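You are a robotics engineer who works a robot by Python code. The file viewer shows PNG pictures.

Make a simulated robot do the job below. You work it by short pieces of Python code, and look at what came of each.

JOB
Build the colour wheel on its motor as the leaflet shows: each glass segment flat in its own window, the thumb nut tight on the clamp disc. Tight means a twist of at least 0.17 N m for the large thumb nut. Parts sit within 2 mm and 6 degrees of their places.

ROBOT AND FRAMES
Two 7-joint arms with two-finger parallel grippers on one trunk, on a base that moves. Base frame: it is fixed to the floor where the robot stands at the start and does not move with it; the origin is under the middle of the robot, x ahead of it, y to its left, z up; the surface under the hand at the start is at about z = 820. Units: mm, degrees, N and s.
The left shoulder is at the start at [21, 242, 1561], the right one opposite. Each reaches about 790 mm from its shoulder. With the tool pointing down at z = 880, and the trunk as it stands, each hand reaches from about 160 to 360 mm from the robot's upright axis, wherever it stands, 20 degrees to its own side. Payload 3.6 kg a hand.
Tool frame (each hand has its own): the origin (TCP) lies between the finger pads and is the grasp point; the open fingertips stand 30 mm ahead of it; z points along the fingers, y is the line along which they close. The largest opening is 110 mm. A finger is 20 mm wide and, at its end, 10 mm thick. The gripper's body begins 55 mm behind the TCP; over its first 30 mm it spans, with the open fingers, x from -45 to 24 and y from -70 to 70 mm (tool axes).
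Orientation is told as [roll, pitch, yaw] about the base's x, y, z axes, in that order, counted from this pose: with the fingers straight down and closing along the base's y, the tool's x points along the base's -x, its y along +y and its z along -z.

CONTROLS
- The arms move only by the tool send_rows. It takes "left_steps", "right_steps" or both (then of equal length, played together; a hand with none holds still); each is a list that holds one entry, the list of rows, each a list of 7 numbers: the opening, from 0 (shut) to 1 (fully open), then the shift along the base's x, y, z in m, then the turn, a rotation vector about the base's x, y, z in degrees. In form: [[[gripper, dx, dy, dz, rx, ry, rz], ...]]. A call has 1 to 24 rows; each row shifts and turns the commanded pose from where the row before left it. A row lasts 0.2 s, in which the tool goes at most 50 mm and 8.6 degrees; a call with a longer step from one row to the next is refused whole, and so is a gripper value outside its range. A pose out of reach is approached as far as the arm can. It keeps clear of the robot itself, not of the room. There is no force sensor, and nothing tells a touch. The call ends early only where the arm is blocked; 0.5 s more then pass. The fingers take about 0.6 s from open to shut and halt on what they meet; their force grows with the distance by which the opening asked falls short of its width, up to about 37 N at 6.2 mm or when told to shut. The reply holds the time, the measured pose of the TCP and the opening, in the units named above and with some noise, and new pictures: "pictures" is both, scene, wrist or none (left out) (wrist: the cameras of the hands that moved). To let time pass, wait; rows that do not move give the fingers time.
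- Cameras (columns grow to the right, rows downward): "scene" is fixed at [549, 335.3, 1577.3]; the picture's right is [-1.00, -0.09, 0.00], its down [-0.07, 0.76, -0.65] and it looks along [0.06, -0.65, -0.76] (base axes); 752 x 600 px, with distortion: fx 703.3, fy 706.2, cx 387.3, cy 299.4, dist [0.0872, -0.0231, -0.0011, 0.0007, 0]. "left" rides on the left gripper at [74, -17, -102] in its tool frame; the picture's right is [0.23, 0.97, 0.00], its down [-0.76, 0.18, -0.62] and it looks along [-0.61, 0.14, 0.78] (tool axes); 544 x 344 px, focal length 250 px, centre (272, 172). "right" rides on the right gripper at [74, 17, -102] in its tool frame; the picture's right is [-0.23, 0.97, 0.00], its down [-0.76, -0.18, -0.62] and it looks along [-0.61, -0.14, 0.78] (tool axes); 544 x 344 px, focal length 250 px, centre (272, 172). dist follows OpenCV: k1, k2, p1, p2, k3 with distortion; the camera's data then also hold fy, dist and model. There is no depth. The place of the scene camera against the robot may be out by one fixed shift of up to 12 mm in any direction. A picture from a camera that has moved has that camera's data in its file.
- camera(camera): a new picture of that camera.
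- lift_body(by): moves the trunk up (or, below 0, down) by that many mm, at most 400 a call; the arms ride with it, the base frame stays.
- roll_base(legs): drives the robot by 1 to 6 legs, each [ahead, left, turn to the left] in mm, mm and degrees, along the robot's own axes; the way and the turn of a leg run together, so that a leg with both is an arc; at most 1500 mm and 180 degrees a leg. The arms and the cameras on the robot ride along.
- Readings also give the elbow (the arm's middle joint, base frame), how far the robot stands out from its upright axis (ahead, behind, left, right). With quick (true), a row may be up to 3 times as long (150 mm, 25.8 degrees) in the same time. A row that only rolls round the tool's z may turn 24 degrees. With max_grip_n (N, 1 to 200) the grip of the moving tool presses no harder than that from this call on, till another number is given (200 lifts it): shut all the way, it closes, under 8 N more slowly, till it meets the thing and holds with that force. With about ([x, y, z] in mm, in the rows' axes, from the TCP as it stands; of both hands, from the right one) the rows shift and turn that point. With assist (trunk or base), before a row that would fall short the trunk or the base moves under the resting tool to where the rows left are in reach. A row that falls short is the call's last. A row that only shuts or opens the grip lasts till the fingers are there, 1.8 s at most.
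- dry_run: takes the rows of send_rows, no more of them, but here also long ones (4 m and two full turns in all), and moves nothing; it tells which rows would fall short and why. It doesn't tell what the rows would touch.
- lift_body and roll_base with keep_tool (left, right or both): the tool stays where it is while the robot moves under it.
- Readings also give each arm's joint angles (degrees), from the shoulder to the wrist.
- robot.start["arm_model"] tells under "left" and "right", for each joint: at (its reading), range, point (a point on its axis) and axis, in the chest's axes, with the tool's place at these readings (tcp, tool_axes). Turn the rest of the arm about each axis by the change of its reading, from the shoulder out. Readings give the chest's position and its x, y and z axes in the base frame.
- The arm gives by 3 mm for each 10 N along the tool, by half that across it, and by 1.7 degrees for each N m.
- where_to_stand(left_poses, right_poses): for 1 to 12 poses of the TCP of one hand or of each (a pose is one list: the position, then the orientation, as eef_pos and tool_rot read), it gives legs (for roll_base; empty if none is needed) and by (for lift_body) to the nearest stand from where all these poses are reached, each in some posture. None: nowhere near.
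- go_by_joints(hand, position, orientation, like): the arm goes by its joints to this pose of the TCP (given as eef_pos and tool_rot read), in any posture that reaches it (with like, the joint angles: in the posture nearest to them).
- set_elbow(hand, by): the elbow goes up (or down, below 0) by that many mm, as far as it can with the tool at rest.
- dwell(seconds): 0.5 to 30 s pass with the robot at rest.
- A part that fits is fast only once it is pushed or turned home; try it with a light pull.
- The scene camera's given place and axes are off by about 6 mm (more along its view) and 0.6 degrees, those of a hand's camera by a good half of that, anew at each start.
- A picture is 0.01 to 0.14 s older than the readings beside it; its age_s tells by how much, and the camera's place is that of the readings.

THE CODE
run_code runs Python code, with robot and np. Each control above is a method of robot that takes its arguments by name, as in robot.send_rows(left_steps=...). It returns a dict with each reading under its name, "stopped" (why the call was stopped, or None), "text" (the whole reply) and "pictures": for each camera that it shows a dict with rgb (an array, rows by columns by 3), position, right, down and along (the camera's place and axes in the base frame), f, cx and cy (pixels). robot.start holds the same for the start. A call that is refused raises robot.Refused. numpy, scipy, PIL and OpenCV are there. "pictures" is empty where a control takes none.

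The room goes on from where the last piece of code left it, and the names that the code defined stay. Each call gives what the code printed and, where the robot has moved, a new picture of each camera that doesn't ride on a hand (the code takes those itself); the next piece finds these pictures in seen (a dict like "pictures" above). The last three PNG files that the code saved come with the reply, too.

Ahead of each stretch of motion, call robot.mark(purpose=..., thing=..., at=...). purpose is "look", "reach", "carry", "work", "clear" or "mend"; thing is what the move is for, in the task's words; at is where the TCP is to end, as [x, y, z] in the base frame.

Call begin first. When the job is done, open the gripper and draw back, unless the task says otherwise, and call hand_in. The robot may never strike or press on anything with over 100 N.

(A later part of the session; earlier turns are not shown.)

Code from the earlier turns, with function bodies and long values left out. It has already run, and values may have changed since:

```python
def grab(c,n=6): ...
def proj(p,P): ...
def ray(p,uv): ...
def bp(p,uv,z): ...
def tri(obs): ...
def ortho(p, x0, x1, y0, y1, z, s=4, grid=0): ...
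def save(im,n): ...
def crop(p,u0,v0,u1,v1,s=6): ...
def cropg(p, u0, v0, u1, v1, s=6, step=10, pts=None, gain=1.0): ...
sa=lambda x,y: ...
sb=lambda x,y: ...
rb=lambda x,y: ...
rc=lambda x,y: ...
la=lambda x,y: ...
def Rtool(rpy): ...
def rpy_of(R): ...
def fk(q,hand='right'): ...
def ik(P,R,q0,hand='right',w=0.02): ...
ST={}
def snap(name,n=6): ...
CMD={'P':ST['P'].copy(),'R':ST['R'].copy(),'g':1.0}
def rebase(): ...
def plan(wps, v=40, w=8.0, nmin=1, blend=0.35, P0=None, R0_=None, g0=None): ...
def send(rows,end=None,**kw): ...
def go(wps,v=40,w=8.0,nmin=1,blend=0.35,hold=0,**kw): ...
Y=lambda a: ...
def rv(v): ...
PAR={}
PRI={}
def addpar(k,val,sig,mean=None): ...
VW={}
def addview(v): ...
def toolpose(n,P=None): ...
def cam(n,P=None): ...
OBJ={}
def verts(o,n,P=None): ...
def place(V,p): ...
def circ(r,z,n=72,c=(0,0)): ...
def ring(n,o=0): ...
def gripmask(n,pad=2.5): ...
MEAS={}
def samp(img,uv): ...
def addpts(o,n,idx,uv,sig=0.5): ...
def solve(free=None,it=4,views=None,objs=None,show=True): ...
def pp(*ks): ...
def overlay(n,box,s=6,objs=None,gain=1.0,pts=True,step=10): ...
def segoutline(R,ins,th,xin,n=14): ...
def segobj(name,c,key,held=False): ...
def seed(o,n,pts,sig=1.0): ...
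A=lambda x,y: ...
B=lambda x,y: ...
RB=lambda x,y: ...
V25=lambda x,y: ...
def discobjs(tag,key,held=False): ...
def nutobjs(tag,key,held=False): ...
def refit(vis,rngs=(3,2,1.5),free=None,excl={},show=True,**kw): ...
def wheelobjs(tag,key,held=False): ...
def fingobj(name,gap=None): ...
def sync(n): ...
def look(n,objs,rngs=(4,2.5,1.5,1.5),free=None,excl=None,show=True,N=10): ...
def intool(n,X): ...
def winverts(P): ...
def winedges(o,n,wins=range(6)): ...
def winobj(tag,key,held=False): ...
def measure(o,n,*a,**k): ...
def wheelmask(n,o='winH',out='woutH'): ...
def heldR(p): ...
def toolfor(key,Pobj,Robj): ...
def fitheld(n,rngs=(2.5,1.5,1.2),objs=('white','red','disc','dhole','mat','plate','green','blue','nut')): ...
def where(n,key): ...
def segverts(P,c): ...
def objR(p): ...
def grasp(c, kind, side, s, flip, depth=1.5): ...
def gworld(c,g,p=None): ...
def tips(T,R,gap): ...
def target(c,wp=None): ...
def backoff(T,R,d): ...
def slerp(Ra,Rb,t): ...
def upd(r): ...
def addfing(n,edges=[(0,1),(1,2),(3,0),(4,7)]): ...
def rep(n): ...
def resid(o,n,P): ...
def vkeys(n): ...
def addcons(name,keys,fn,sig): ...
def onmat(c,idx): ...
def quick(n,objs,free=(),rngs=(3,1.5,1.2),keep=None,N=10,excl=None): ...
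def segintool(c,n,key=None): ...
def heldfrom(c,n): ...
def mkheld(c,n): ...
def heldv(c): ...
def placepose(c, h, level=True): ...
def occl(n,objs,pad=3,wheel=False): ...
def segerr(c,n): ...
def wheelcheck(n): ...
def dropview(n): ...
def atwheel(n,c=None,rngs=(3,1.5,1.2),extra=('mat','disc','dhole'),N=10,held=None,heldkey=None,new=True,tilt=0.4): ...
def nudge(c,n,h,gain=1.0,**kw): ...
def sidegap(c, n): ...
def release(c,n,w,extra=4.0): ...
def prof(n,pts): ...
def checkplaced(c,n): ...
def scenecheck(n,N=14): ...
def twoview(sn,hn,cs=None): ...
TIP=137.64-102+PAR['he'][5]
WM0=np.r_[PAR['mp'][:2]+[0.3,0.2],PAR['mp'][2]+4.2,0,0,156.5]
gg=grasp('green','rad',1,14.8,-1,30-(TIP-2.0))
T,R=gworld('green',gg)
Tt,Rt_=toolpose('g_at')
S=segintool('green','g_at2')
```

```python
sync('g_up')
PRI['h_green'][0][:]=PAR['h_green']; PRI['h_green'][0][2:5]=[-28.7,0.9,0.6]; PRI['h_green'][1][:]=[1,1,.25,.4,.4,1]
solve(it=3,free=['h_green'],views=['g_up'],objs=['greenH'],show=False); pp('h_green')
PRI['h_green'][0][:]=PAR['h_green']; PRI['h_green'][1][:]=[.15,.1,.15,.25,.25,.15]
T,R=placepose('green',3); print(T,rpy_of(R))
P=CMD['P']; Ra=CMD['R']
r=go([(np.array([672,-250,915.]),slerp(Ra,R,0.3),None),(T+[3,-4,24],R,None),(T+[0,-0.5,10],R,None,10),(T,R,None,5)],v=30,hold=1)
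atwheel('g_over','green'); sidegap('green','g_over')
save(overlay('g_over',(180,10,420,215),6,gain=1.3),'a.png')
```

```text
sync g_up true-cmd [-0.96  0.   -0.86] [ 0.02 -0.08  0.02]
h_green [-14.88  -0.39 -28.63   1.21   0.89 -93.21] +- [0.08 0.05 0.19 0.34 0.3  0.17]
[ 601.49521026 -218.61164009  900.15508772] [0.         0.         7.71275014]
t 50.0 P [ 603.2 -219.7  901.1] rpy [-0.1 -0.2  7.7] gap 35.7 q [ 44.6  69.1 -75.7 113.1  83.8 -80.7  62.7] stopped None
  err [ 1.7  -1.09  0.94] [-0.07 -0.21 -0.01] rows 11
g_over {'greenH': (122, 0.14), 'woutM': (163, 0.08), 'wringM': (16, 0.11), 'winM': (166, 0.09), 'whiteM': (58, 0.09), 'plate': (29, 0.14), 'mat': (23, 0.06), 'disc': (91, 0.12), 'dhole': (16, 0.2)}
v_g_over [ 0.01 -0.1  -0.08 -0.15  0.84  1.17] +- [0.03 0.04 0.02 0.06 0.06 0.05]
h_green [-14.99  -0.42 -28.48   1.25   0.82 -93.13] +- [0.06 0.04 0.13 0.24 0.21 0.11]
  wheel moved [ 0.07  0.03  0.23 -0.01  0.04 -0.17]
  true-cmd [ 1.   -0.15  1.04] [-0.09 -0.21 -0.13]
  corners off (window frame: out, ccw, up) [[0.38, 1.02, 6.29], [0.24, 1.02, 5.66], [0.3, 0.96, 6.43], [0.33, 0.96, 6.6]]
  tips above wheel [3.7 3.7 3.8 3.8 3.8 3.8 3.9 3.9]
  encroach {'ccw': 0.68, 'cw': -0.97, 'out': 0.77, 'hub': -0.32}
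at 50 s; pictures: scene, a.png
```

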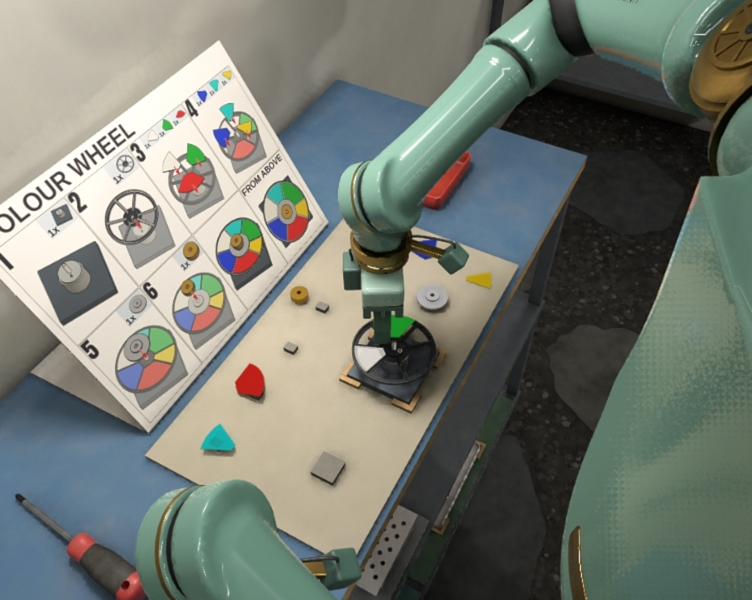

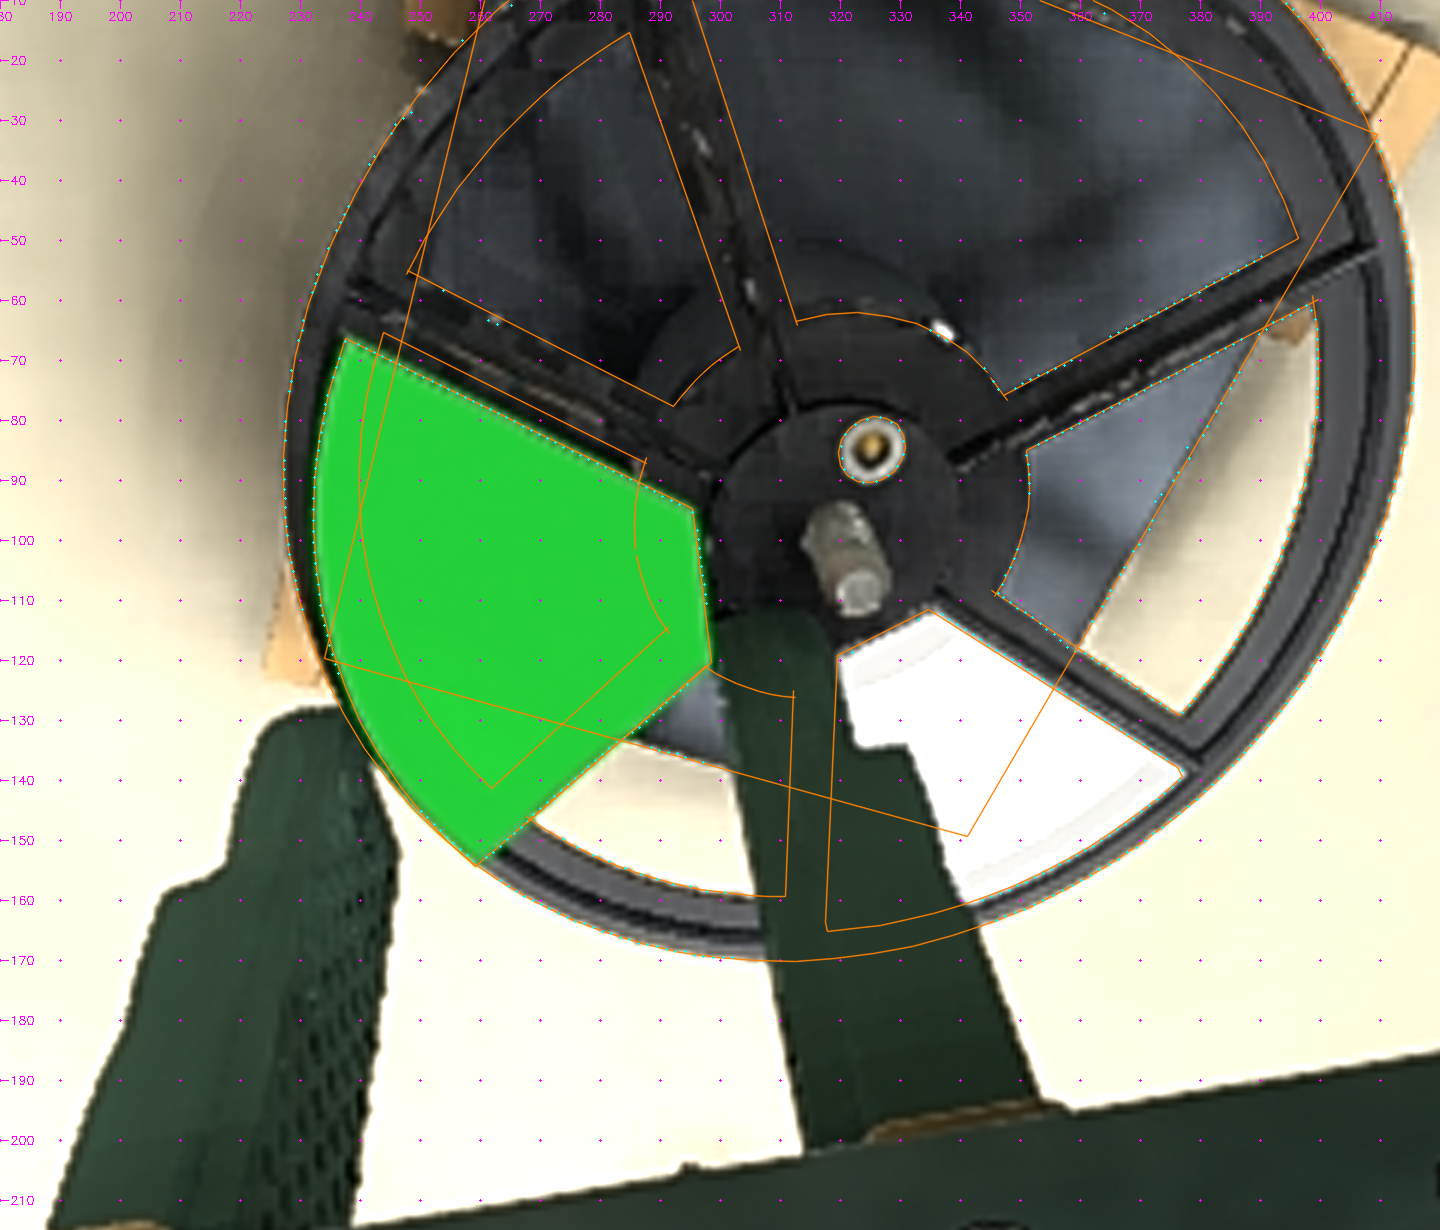

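```python
d=nudge('green','g_over',0.9,gain=0.6)
r=go([(CMD['P']+d,None,None)],v=2.5,blend=0.01,hold=1)
atwheel('g_down','green'); e=sidegap('green','g_down'); print(toolpose('g_down')[0]-toolpose('g_over')[0])
```

```text
shift [-0.61  0.14 -2.82]
t 50.7 P [ 603.3 -218.9  899. ] rpy [ 0.  -0.2  7.6] gap 35.7 q [ 44.3  68.9 -75.8 113.   83.3 -80.4  62.9] stopped None
  err [ 2.42 -0.43  1.66] [ 0.03 -0.2  -0.11] rows 3
g_down {'greenH': (121, 0.16), 'woutM': (178, 0.07), 'wringM': (16, 0.11), 'winM': (170, 0.1), 'whiteM': (57, 0.11), 'plate': (33, 0.2), 'mat': (21, 0.15), 'disc': (97, 0.14), 'dhole': (16, 0.18)}
v_g_down [-0.03 -0.05  0.02 -0.03  0.23  0.73] +- [0.03 0.04 0.02 0.06 0.06 0.05]
h_green [-14.96  -0.42 -28.36   1.17   0.56 -93.19] +- [0.06 0.04 0.12 0.23 0.21 0.11]
  wheel moved [ 0.02  0.03  0.29 -0.02 -0.02 -0.16]
  true-cmd [0.29 0.52 1.36] [-0.11 -0.28 -0.15]
  corners off (window frame: out, ccw, up) [[-0.57, -0.14, 3.7], [-0.61, -0.14, 3.34], [-0.59, -0.16, 3.98], [-0.58, -0.16, 4.08]]
  tips above wheel [1.2 1.1 1.2 1.2 1.2 1.2 1.3 1.3]
  encroach {'ccw': 0.24, 'cw': 0.47, 'out': -0.39, 'hub': 0.58}
[-1.32688354  0.80965832 -2.50265894]
at 51 s; pictures: scene
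```

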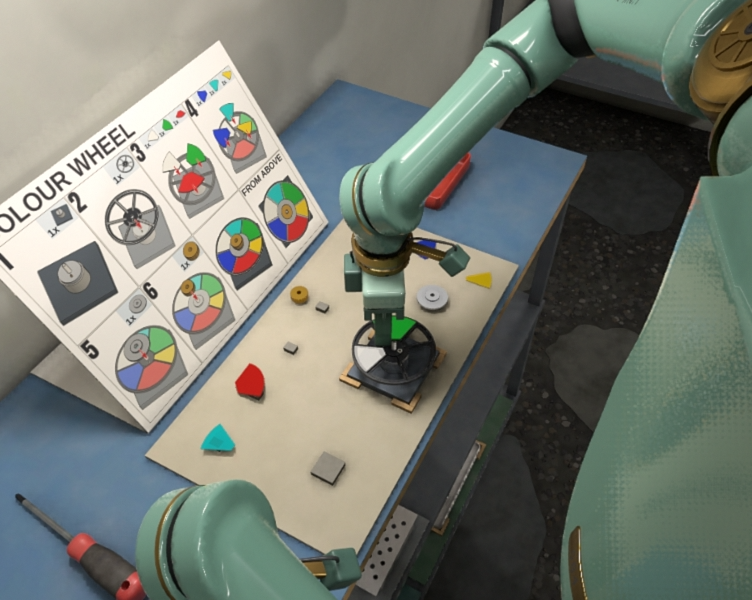

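```python
d=nudge('green','g_down',0.5,gain=1.0)
r=go([(CMD['P']+d,None,None)],v=2.5,blend=0.01,hold=1)
atwheel('g_down2','green'); e=sidegap('green','g_down2'); print(toolpose('g_down2')[0]-toolpose('g_down')[0])
if e<0.5:
    robot.mark(purpose='clear',thing='green glass segment',at=[float(x) for x in CMD['P']+[0,0,25]])
    release('green','g_rel',35.7,3.6); checkplaced('green','g_rel')
    save(overlay('g_rel',(215,50,350,175),10,objs=['greenT'],gain=1.5,pts=False),'a.png')
```

```text
shift [ 0.19 -0.58 -0.63]
t 51.3 P [ 603.5 -219.   898.6] rpy [-0.1 -0.2  7.6] gap 35.7 q [ 44.3  68.8 -75.8 112.9  83.2 -80.3  62.8] stopped None
  err [2.43 0.05 1.89] [-0.07 -0.21 -0.11] rows 2
g_down2 {'greenH': (121, 0.15), 'woutM': (176, 0.06), 'wringM': (15, 0.07), 'winM': (167, 0.11), 'whiteM': (58, 0.08), 'plate': (32, 0.15), 'mat': (21, 0.13), 'disc': (98, 0.13), 'dhole': (16, 0.2)}
v_g_down2 [-0.02 -0.06  0.03 -0.04  0.23  0.61] +- [0.03 0.04 0.02 0.06 0.06 0.05]
h_green [-14.95  -0.41 -28.36   1.18   0.56 -93.2 ] +- [0.06 0.04 0.12 0.23 0.21 0.11]
  wheel moved [-0.01  0.03  0.3  -0.04 -0.03 -0.16]
  true-cmd [0.3  0.94 1.47] [-0.1  -0.3  -0.13]
  corners off (window frame: out, ccw, up) [[-0.41, 0.08, 3.15], [-0.46, 0.08, 2.8], [-0.43, 0.06, 3.45], [-0.42, 0.06, 3.55]]
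  tips above wheel [0.6 0.6 0.7 0.7 0.7 0.7 0.8 0.8]
  encroach {'ccw': 0.33, 'cw': 0.2, 'out': -0.33, 'hub': 0.43}
[ 0.19609634 -0.15148163 -0.51419403]
t 52.1 P [ 603.2 -219.3  898.7] rpy [-0.1 -0.2  7.6] gap 38.7 q [ 44.2  68.9 -75.8 113.   83.3 -80.3  62.7] stopped None
  err [ 2.13 -0.25  1.99] [-0.07 -0.21 -0.11] rows 3
g_rel {'woutM': (188, 0.07), 'wringM': (15, 0.1), 'winM': (196, 0.1), 'whiteM': (54, 0.05), 'greenM': (133, 0.07), 'plate': (33, 0.1), 'mat': (20, 0.08), 'disc': (99, 0.11), 'dhole': (16, 0.18)}
  wheel moved [ 0.12 -0.03  0.23 -0.01 -0.02 -0.19]
  white [[0.17, 0.06, -0.29], [0.41, 0.06, -0.6], [0.34, 0.25, 0.61], [0.28, 0.25, 0.69]]
  green [[-0.11, -0.41, 2.11], [-0.73, -0.42, 1.36], [-0.5, -0.72, 1.87], [-0.33, -0.72, 2.07]]
at 52 s; pictures: scene, a.png
```

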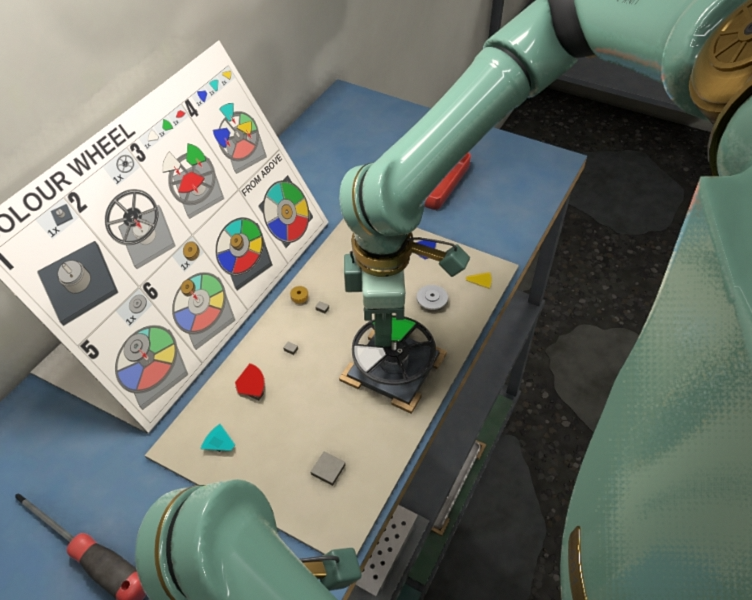

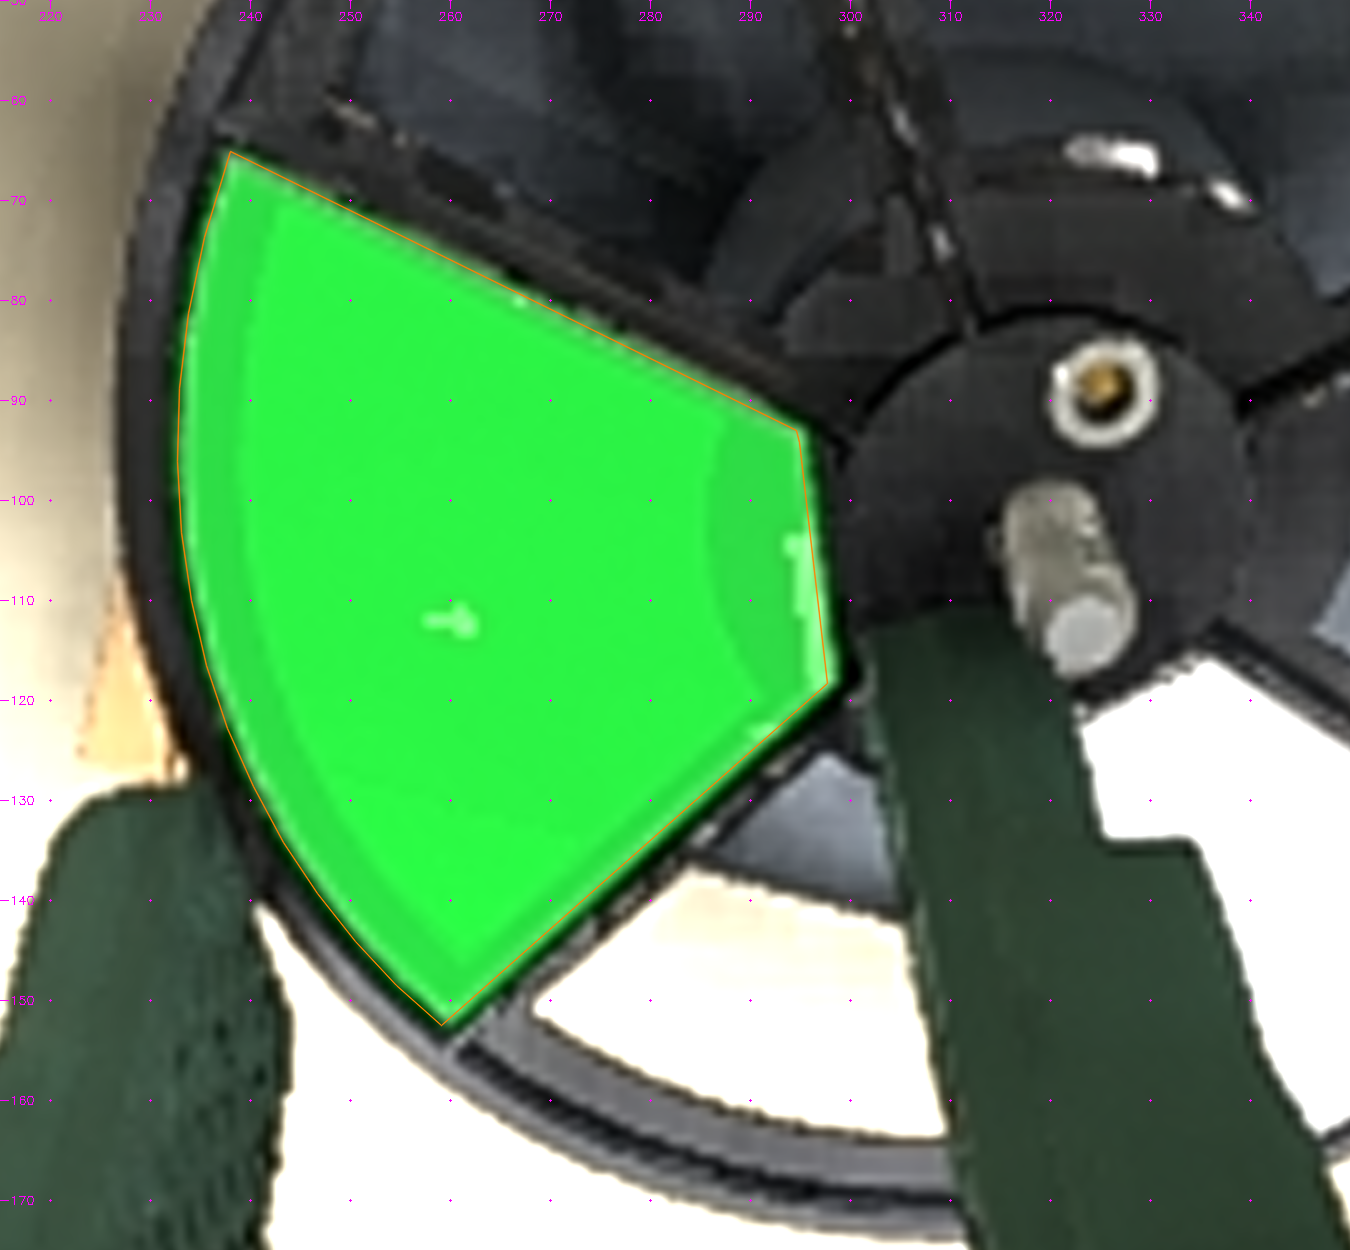

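```python
cS=cam('S0'); cR=cam('rolled'); cW=cam('w_hi')
Lp=[bp(cS,np.array([328,221.]),823),bp(cS,np.array([149,433.]),823)]
for o in [[(cS,np.array([286.7,211.5])),(cR,np.array(V25(428,274))),(cW,np.array(V25(65,85)))],[(cS,np.array([190.7,250.2])),(cR,np.array(V25(675,396))),(cW,np.array(V25(134,228)))]]:
    X,e=tri(o); Lp.append(X); print(X,e)
Lp=np.array(Lp); ex=rv([0,0,-22.8])[:,0]; ey=rv([0,0,-22.8])[:,1]; print(np.c_[Lp@ex,Lp@ey,Lp[:,2]].round(0))
u,s_,vt=np.linalg.svd(Lp-Lp.mean(0)); LN=vt[2]*np.sign(vt[2][2]); L0_=Lp.mean(0); print(LN)
def leafclear(T,R):
    pts=[[x,y,z] for x in(-45,24) for y in(-75,75) for z in(-55,-130)]+[[x,y,z] for x in(55,100) for y in(-5,40) for z in(-85,-130)]+[[x,y,z] for x in(-60,60) for y in(-60,60) for z in(-140,-250)]
    return (((np.array(pts)@R.T+T)-L0_)@LN).min().round(0)
gr=grasp('red','rad',-1,13.3,1,30-(TIP-2.0)); T,R=gworld('red',gr); print(T,rpy_of(R),gr[2],leafclear(T,R),(tips(T,R,gr[2]+6)[:,2]-PAR['mat'][2]).round(1))
for a in (-23,60,150): print('nut',a,leafclear(PAR['np'][:3]+[0,0,20],Y(a)))
```

```text
[ 735.71773741 -305.71580862  990.98260048] [array([-5.2, -8. ]), array([44.1,  1.6]), array([-50.6, -49. ])]
[ 853.73520923 -270.90412204  932.03284107] [array([-0.1, -0. ]), array([-0. , -0.2]), array([-0.1,  0.1])]
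[[ 831. -145.  823.]
 [ 829.  276.  823.]
 [ 797.    3.  991.]
 [ 892.   81.  932.]]
[ 0.90924516 -0.41444459  0.03884498]
[ 766.61596346 -136.7651964   862.41998062] [ 10.64968332 -11.99840842 115.51511806] 36.381583394394404 -143.0 [10.6 12.4 14.8 16.6  3.   1.2  7.1  5.3]
nut -23 -151.0
nut 60 -128.0
nut 150 -113.0
at 52 s; pictures: none, as the robot has not moved
```

```python
Lq=Lp[[0,1,3]]; LN=np.cross(Lq[1]-Lq[0],Lq[2]-Lq[0]); LN/=np.linalg.norm(LN); LN*=np.sign(LN[2]); L0_=Lq[0]; print(LN)
print(tri([(cS,np.array([286.7,211.5])),(cR,np.array(V25(428,274)))])[0]@LN-L0_@LN)
print('red',leafclear(T,R),[('nut',a,leafclear(PAR['np'][:3]+[0,0,20],Y(a))) for a in (-23,60,150)])
gr2=grasp('red','rad',-1,13.3,-1,30-(TIP-2.0)); print('red flip',leafclear(*gworld('red',gr2)))
```

```text
[-0.80254564  0.33156322  0.49597008]
1.600152524254213
red 23.0 [('nut', -23, np.float64(44.0)), ('nut', 60, np.float64(14.0)), ('nut', 150, np.float64(12.0))]
red flip 12.0
at 52 s; pictures: none, as the robot has not moved
```

```python
def pathclear(rows):
    P=CMD['P'].copy(); R=CMD['R'].copy(); o=[]
    for w in rows: P=P+np.array(w[1:4])*1000; R=rv(w[4:])@R; o.append((leafclear(P,R),tips(P,R,w[0]*110)[:,2].min().round(0)))
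    print('leaflet',min(x[0] for x in o),'tip z',[int(x[1]) for x in o])
sync('g_rel')
P=CMD['P']; Ra=CMD['R']; H=backoff(T,R,18)
robot.mark(purpose='reach',thing='red glass segment',at=[float(x) for x in T])
rows,end=plan([(P+[0,0,26],Ra,None,11),(np.array([735,-150,915.]),slerp(Ra,R,0.8),43.5/110),(H,R,43.5/110,16)],v=30,w=8.3)
pathclear(rows); print(robot.dry_run(right_steps=[rows])['text'])
r=send(rows+[[end[2],0,0,0,0,0,0]],end)
quick('r_hi',['red','mat','cyan'])
S2=scenecheck('S2'); twoview('S2','g_rel',['green'])
save(overlay('S2',(340,305,450,400),12,objs=['whiteT','greenT'],pts=False),'a.png')
save(overlay('r_hi',(100,30,440,215),4.5),'b.png')
```

```text
sync g_rel true-cmd [0.13 0.58 1.38] [-0.06 -0.28 -0.14]
leaflet 28.0 tip z [873, 883, 892, 893, 891, 890, 888, 887, 885, 884, 882, 881, 880, 878, 869, 858, 848, 843]
every row is in reach
t 56.4 P [ 771.3 -139.1  880.2] rpy [ 10.9 -11.9 115.8] gap 42.8 q [  58.7   26.8  -67.9   49.8  106.8 -104.4  -65.4] stopped None
  err [ 0.1  -0.45  0.48] [-0.19  0.18  0.34] rows 19
r_hi {'red': (136, 0.13), 'cyan': (10, 0.17)}
v_r_hi [ 0.03  0.   -0.02 -0.48 -0.04 -0.96] +- [0.06 0.06 0.05 0.09 0.12 0.18]
  true-cmd [-0.11 -1.02 -1.45] in tool [1.16 0.3  1.31] [0.05 0.19 0.1 ]
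  green [[0.16, 0.21, 0.17], [-0.57, 0.21, 0.11], [-0.29, -0.16, 0.64], [-0.1, -0.16, 0.66]] [-0.08  0.01]
at 56 s; pictures: scene, a.png, b.png
```

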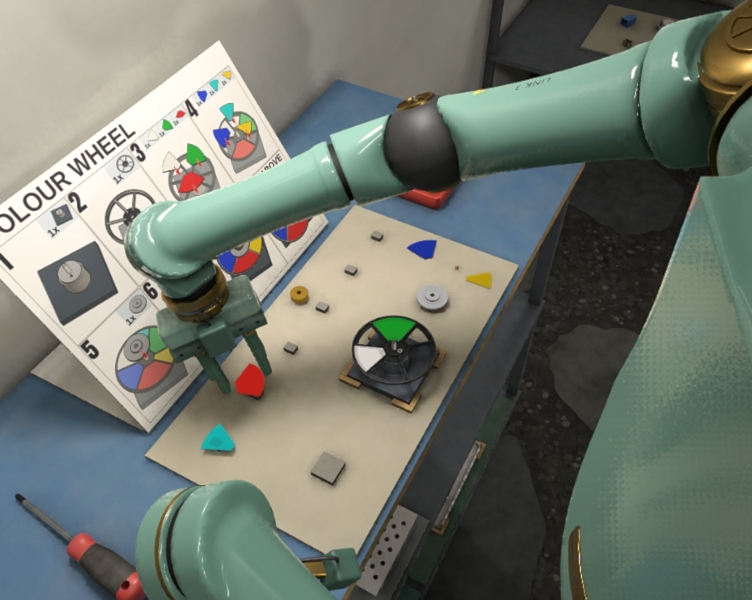

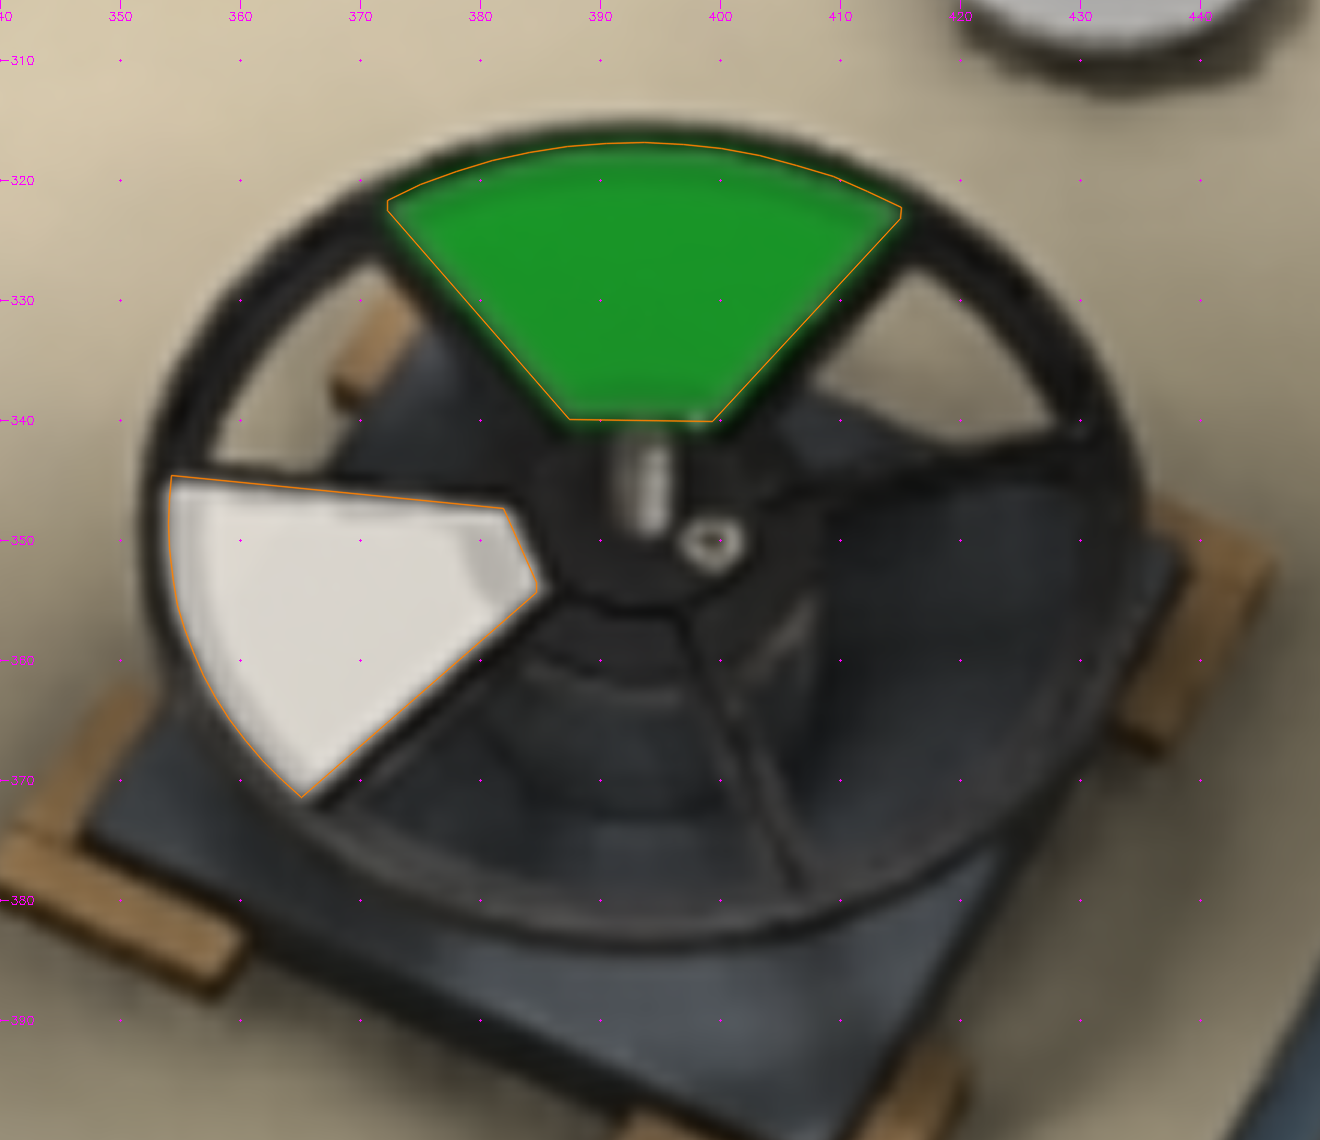

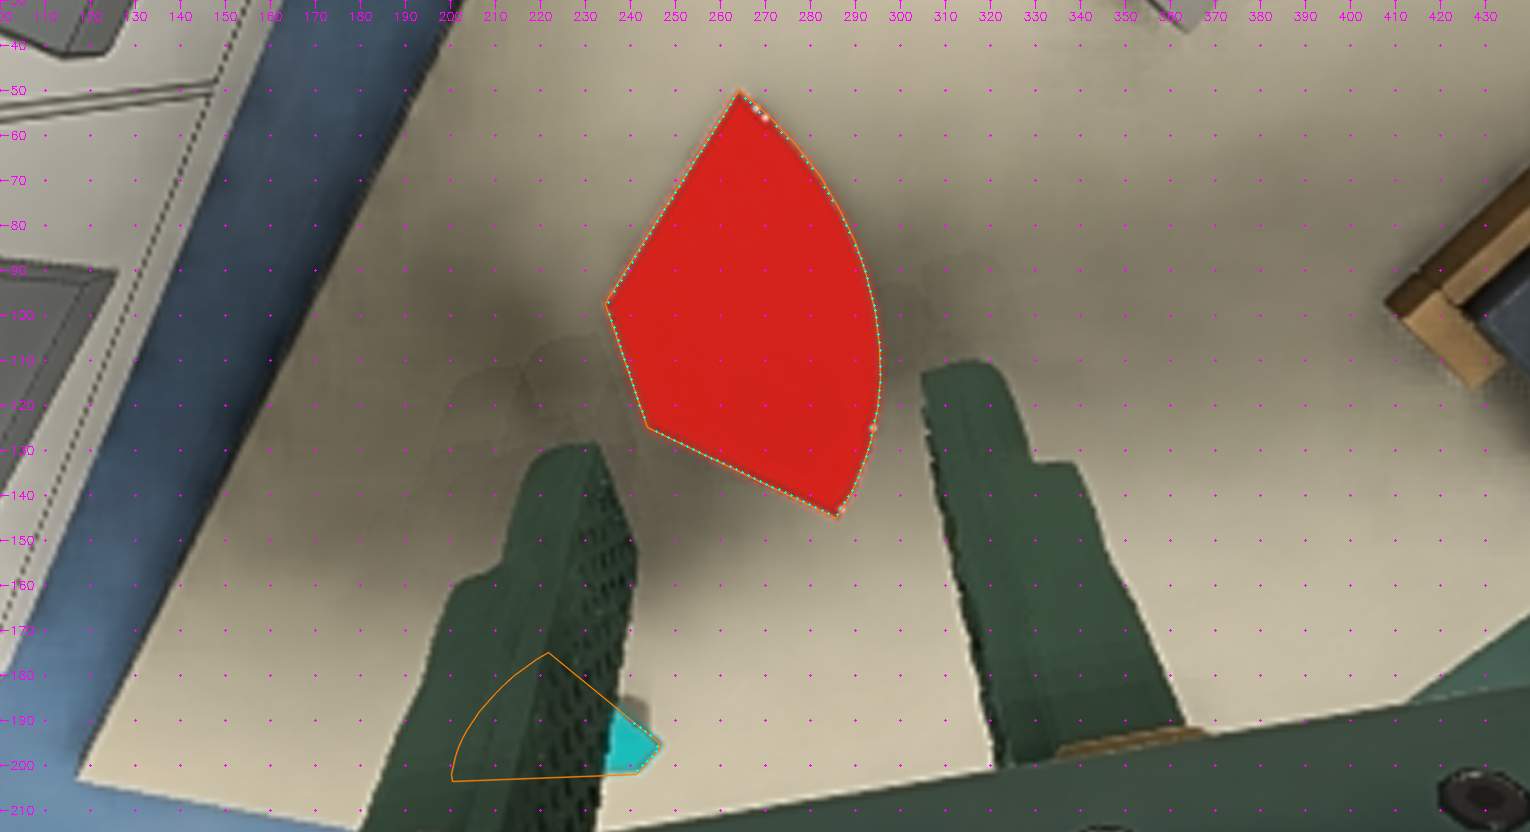

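```python
def matsub(n):
    Cq=np.array([[1,1],[-1,1],[-1,-1],[1,-1],[1,1]],float); U=np.vstack([np.linspace(Cq[i],Cq[i+1],10,endpoint=False) for i in range(4)])
    f=lambda P,U:place(np.c_[U*P['mat'][6:8],np.zeros(len(U))],P['mat'])
    c=cam(n); ok=(f(PAR,U)-c['position'])@c['along']>40; idx=np.cumsum(ok)-1
    E=[(idx[i],idx[j]) for i,j in ring(40) if ok[i] and ok[j]]; Uk=U[ok]
    OBJ['mat@'+n]=dict(keys=['mat'],fn=lambda P:f(P,Uk),edges=E,chan=[1,0.3,-0.3],thr=25); return 'mat@'+n
_m3=measure
def measure(o,n,*a,**k):
    if o=='mat' and 'dist' not in VW[n]: MEAS.pop(('mat',n),None); o=matsub(n)
    _m3(o,n,*a,**k)
n='r_hi'
for rng in (2,1.2):
    for o in ['red','mat','cyan']: measure(o,n,rng)
    measure('plate',n,rng,keep=wheelmask(n,'winM','woutM')); measure('woutM',n,rng); measure('whiteM',n,rng);measure('greenM',n,rng)
    solve(it=2,free=['v_'+n],views=[n],show=False)
rep(n); pp('v_'+n); print(toolpose(n)[0]-CMD['P'])
save(overlay('r_hi',(0,0,544,215),2.9),'b.png')
sync(n); T,R=gworld('red',gr)
r=go([(backoff(T,R,5),R,None,7),(backoff(T,R,0.2),R,None,3)],hold=1)
quick('r_at',['red','mat','cyan','woutM'])
print(segintool('red','r_at')); Tt,Rt_=toolpose('r_at'); print((tips(Tt,Rt_,ST['gap'])[:,2]-PAR['mat'][2]).round(1))
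save(overlay('r_at',(190,40,350,185),9),'a.png')
```

```text
r_hi {'red': (136, 0.2), 'cyan': (9, 0.12), 'mat@r_hi': (228, 0.21), 'plate': (64, 0.38), 'woutM': (16, 0.21), 'whiteM': (85, 0.68)}
v_r_hi [-0.06  0.14 -0.   -0.25 -0.27 -0.35] +- [0.04 0.03 0.02 0.04 0.06 0.08]
[ 0.11267584 -1.25544602 -0.83913218]
  sync r_hi true-cmd [ 0.11 -1.26 -0.84] [-0.04  0.32  0.12]
t 58.0 P [ 767.9 -138.   862.9] rpy [ 10.4 -11.9 115.6] gap 42.8 q [  57.1   26.   -67.8   48.6  104.5 -101.4  -67.2] stopped None
  err [ 1.23 -1.21  0.29] [ 0.02 -0.26  0.03] rows 6
r_at {'red': (143, 0.26), 'mat@r_at': (179, 0.12), 'cyan': (2, 0.05), 'woutM': (23, 0.12)}
v_r_at [-0.    0.03  0.03 -0.38 -0.45 -0.31] +- [0.05 0.04 0.03 0.03 0.06 0.07]
  true-cmd [ 0.36 -0.08 -0.28] in tool [ 0.28 -0.33  0.17] [ 0.02 -0.19  0.13]
[[-19.16   6.91  28.87]
 [ 45.07   7.08  28.97]
 [ 22.85 -17.73  29.  ]
 [  3.19 -17.78  28.97]]
[10.5 12.3 14.6 16.4  2.9  1.1  7.   5.2]
at 58 s; pictures: scene, b.png, a.png
```

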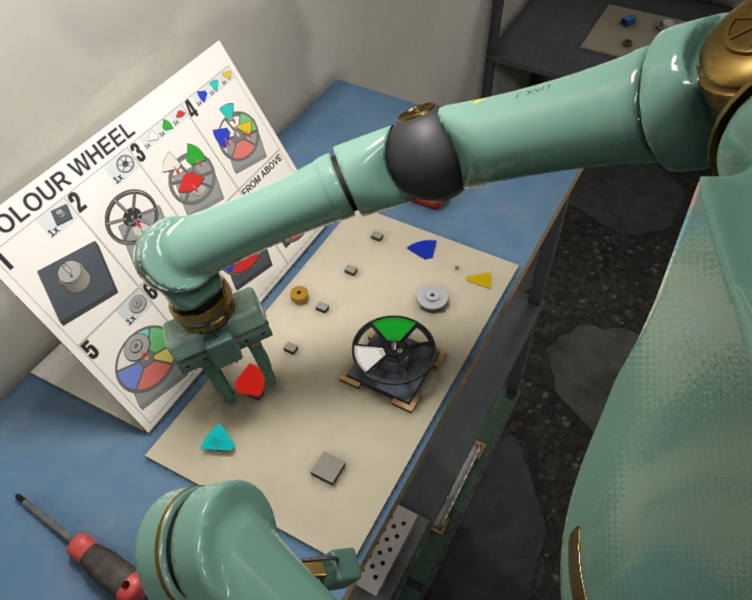

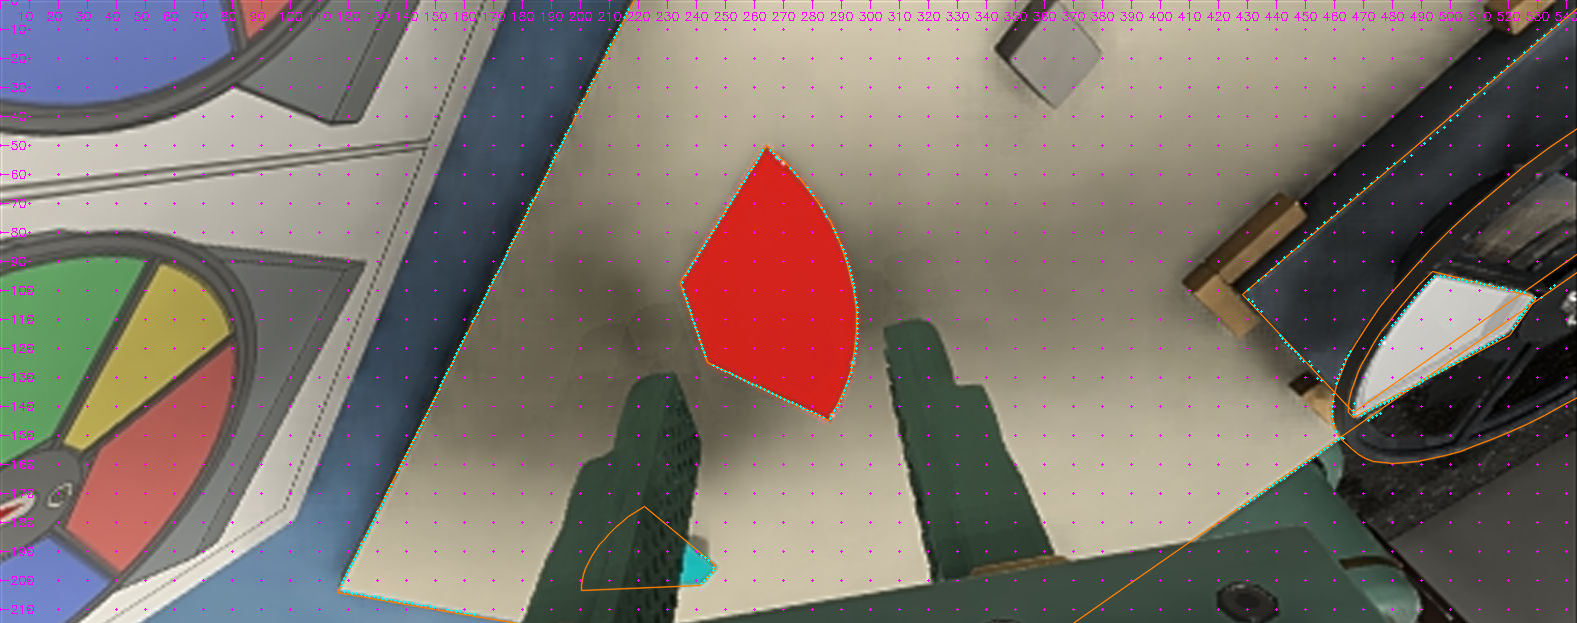

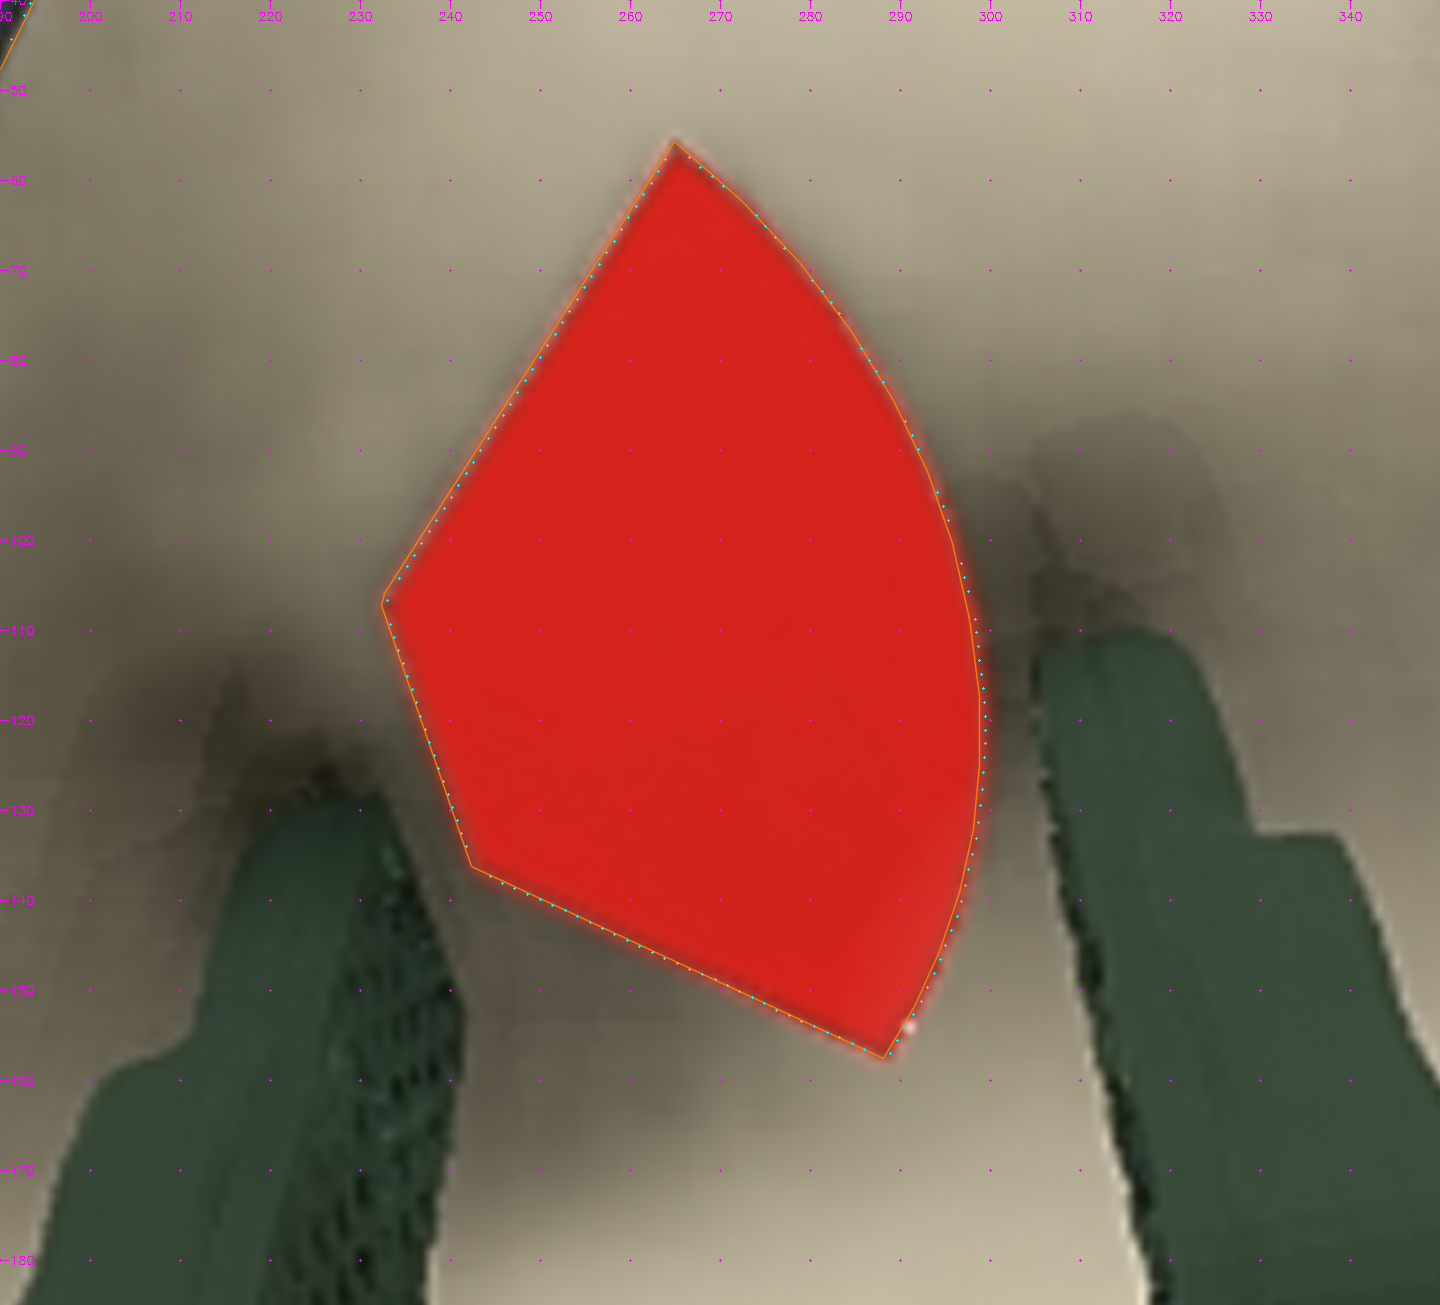

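```python
Pn=CMD['P']+CMD['R']@np.array([0,0.3,0.3])
d=(Pn-CMD['P'])/1000
r=send([[0.25,*map(float,d),0,0,0]]+[[0.25,0,0,0,0,0,0]]*4,(Pn,CMD['R'],0.25))
mkheld('red','r_at'); print(PAR['h_red'])
quick('r_grip',['redH','mat','cyan','woutM'],free=['h_red']); print(heldv('red')); print(segintool('red','r_grip'))
save(overlay('r_grip',(190,40,350,185),9),'a.png')
```

```text
t 59.5 P [ 767.4 -137.9  862.6] rpy [ 10.5 -11.9 115.6] gap 36.2 q [  57.1   26.   -67.8   48.7  104.5 -101.4  -67.2] stopped None
  err [ 1.07 -1.01  0.22] [-0.03 -0.17  0.05] rows 5
[-1.29721379e+01  9.55909722e-01 -2.89375182e+01  1.49874143e-01
 -8.70578769e-02  8.98535488e+01]
r_grip {'redH': (122, 0.06), 'mat@r_grip': (177, 0.06), 'woutM': (21, 0.06)}
v_r_grip [-0.   -0.05 -0.02 -0.39 -0.36 -0.11] +- [0.05 0.04 0.03 0.07 0.12 0.08]
h_red [-14.13   0.77 -27.1    0.63  -0.24  89.46] +- [0.13 0.06 0.4  0.77 0.57 0.14]
  true-cmd [ 0.16  0.18 -0.09] in tool [-0.07 -0.24  0.07] [ 0.05 -0.22  0.07]
[[-18.04   6.51  26.91]
 [ 46.19   7.11  27.17]
 [ 24.14 -17.84  27.35]
 [  4.47 -18.03  27.27]]
[[-18.79   6.56  28.67]
 [ 45.44   6.68  28.75]
 [ 23.21 -18.11  28.81]
 [  3.54 -18.15  28.78]]
at 60 s; pictures: scene, a.png
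```

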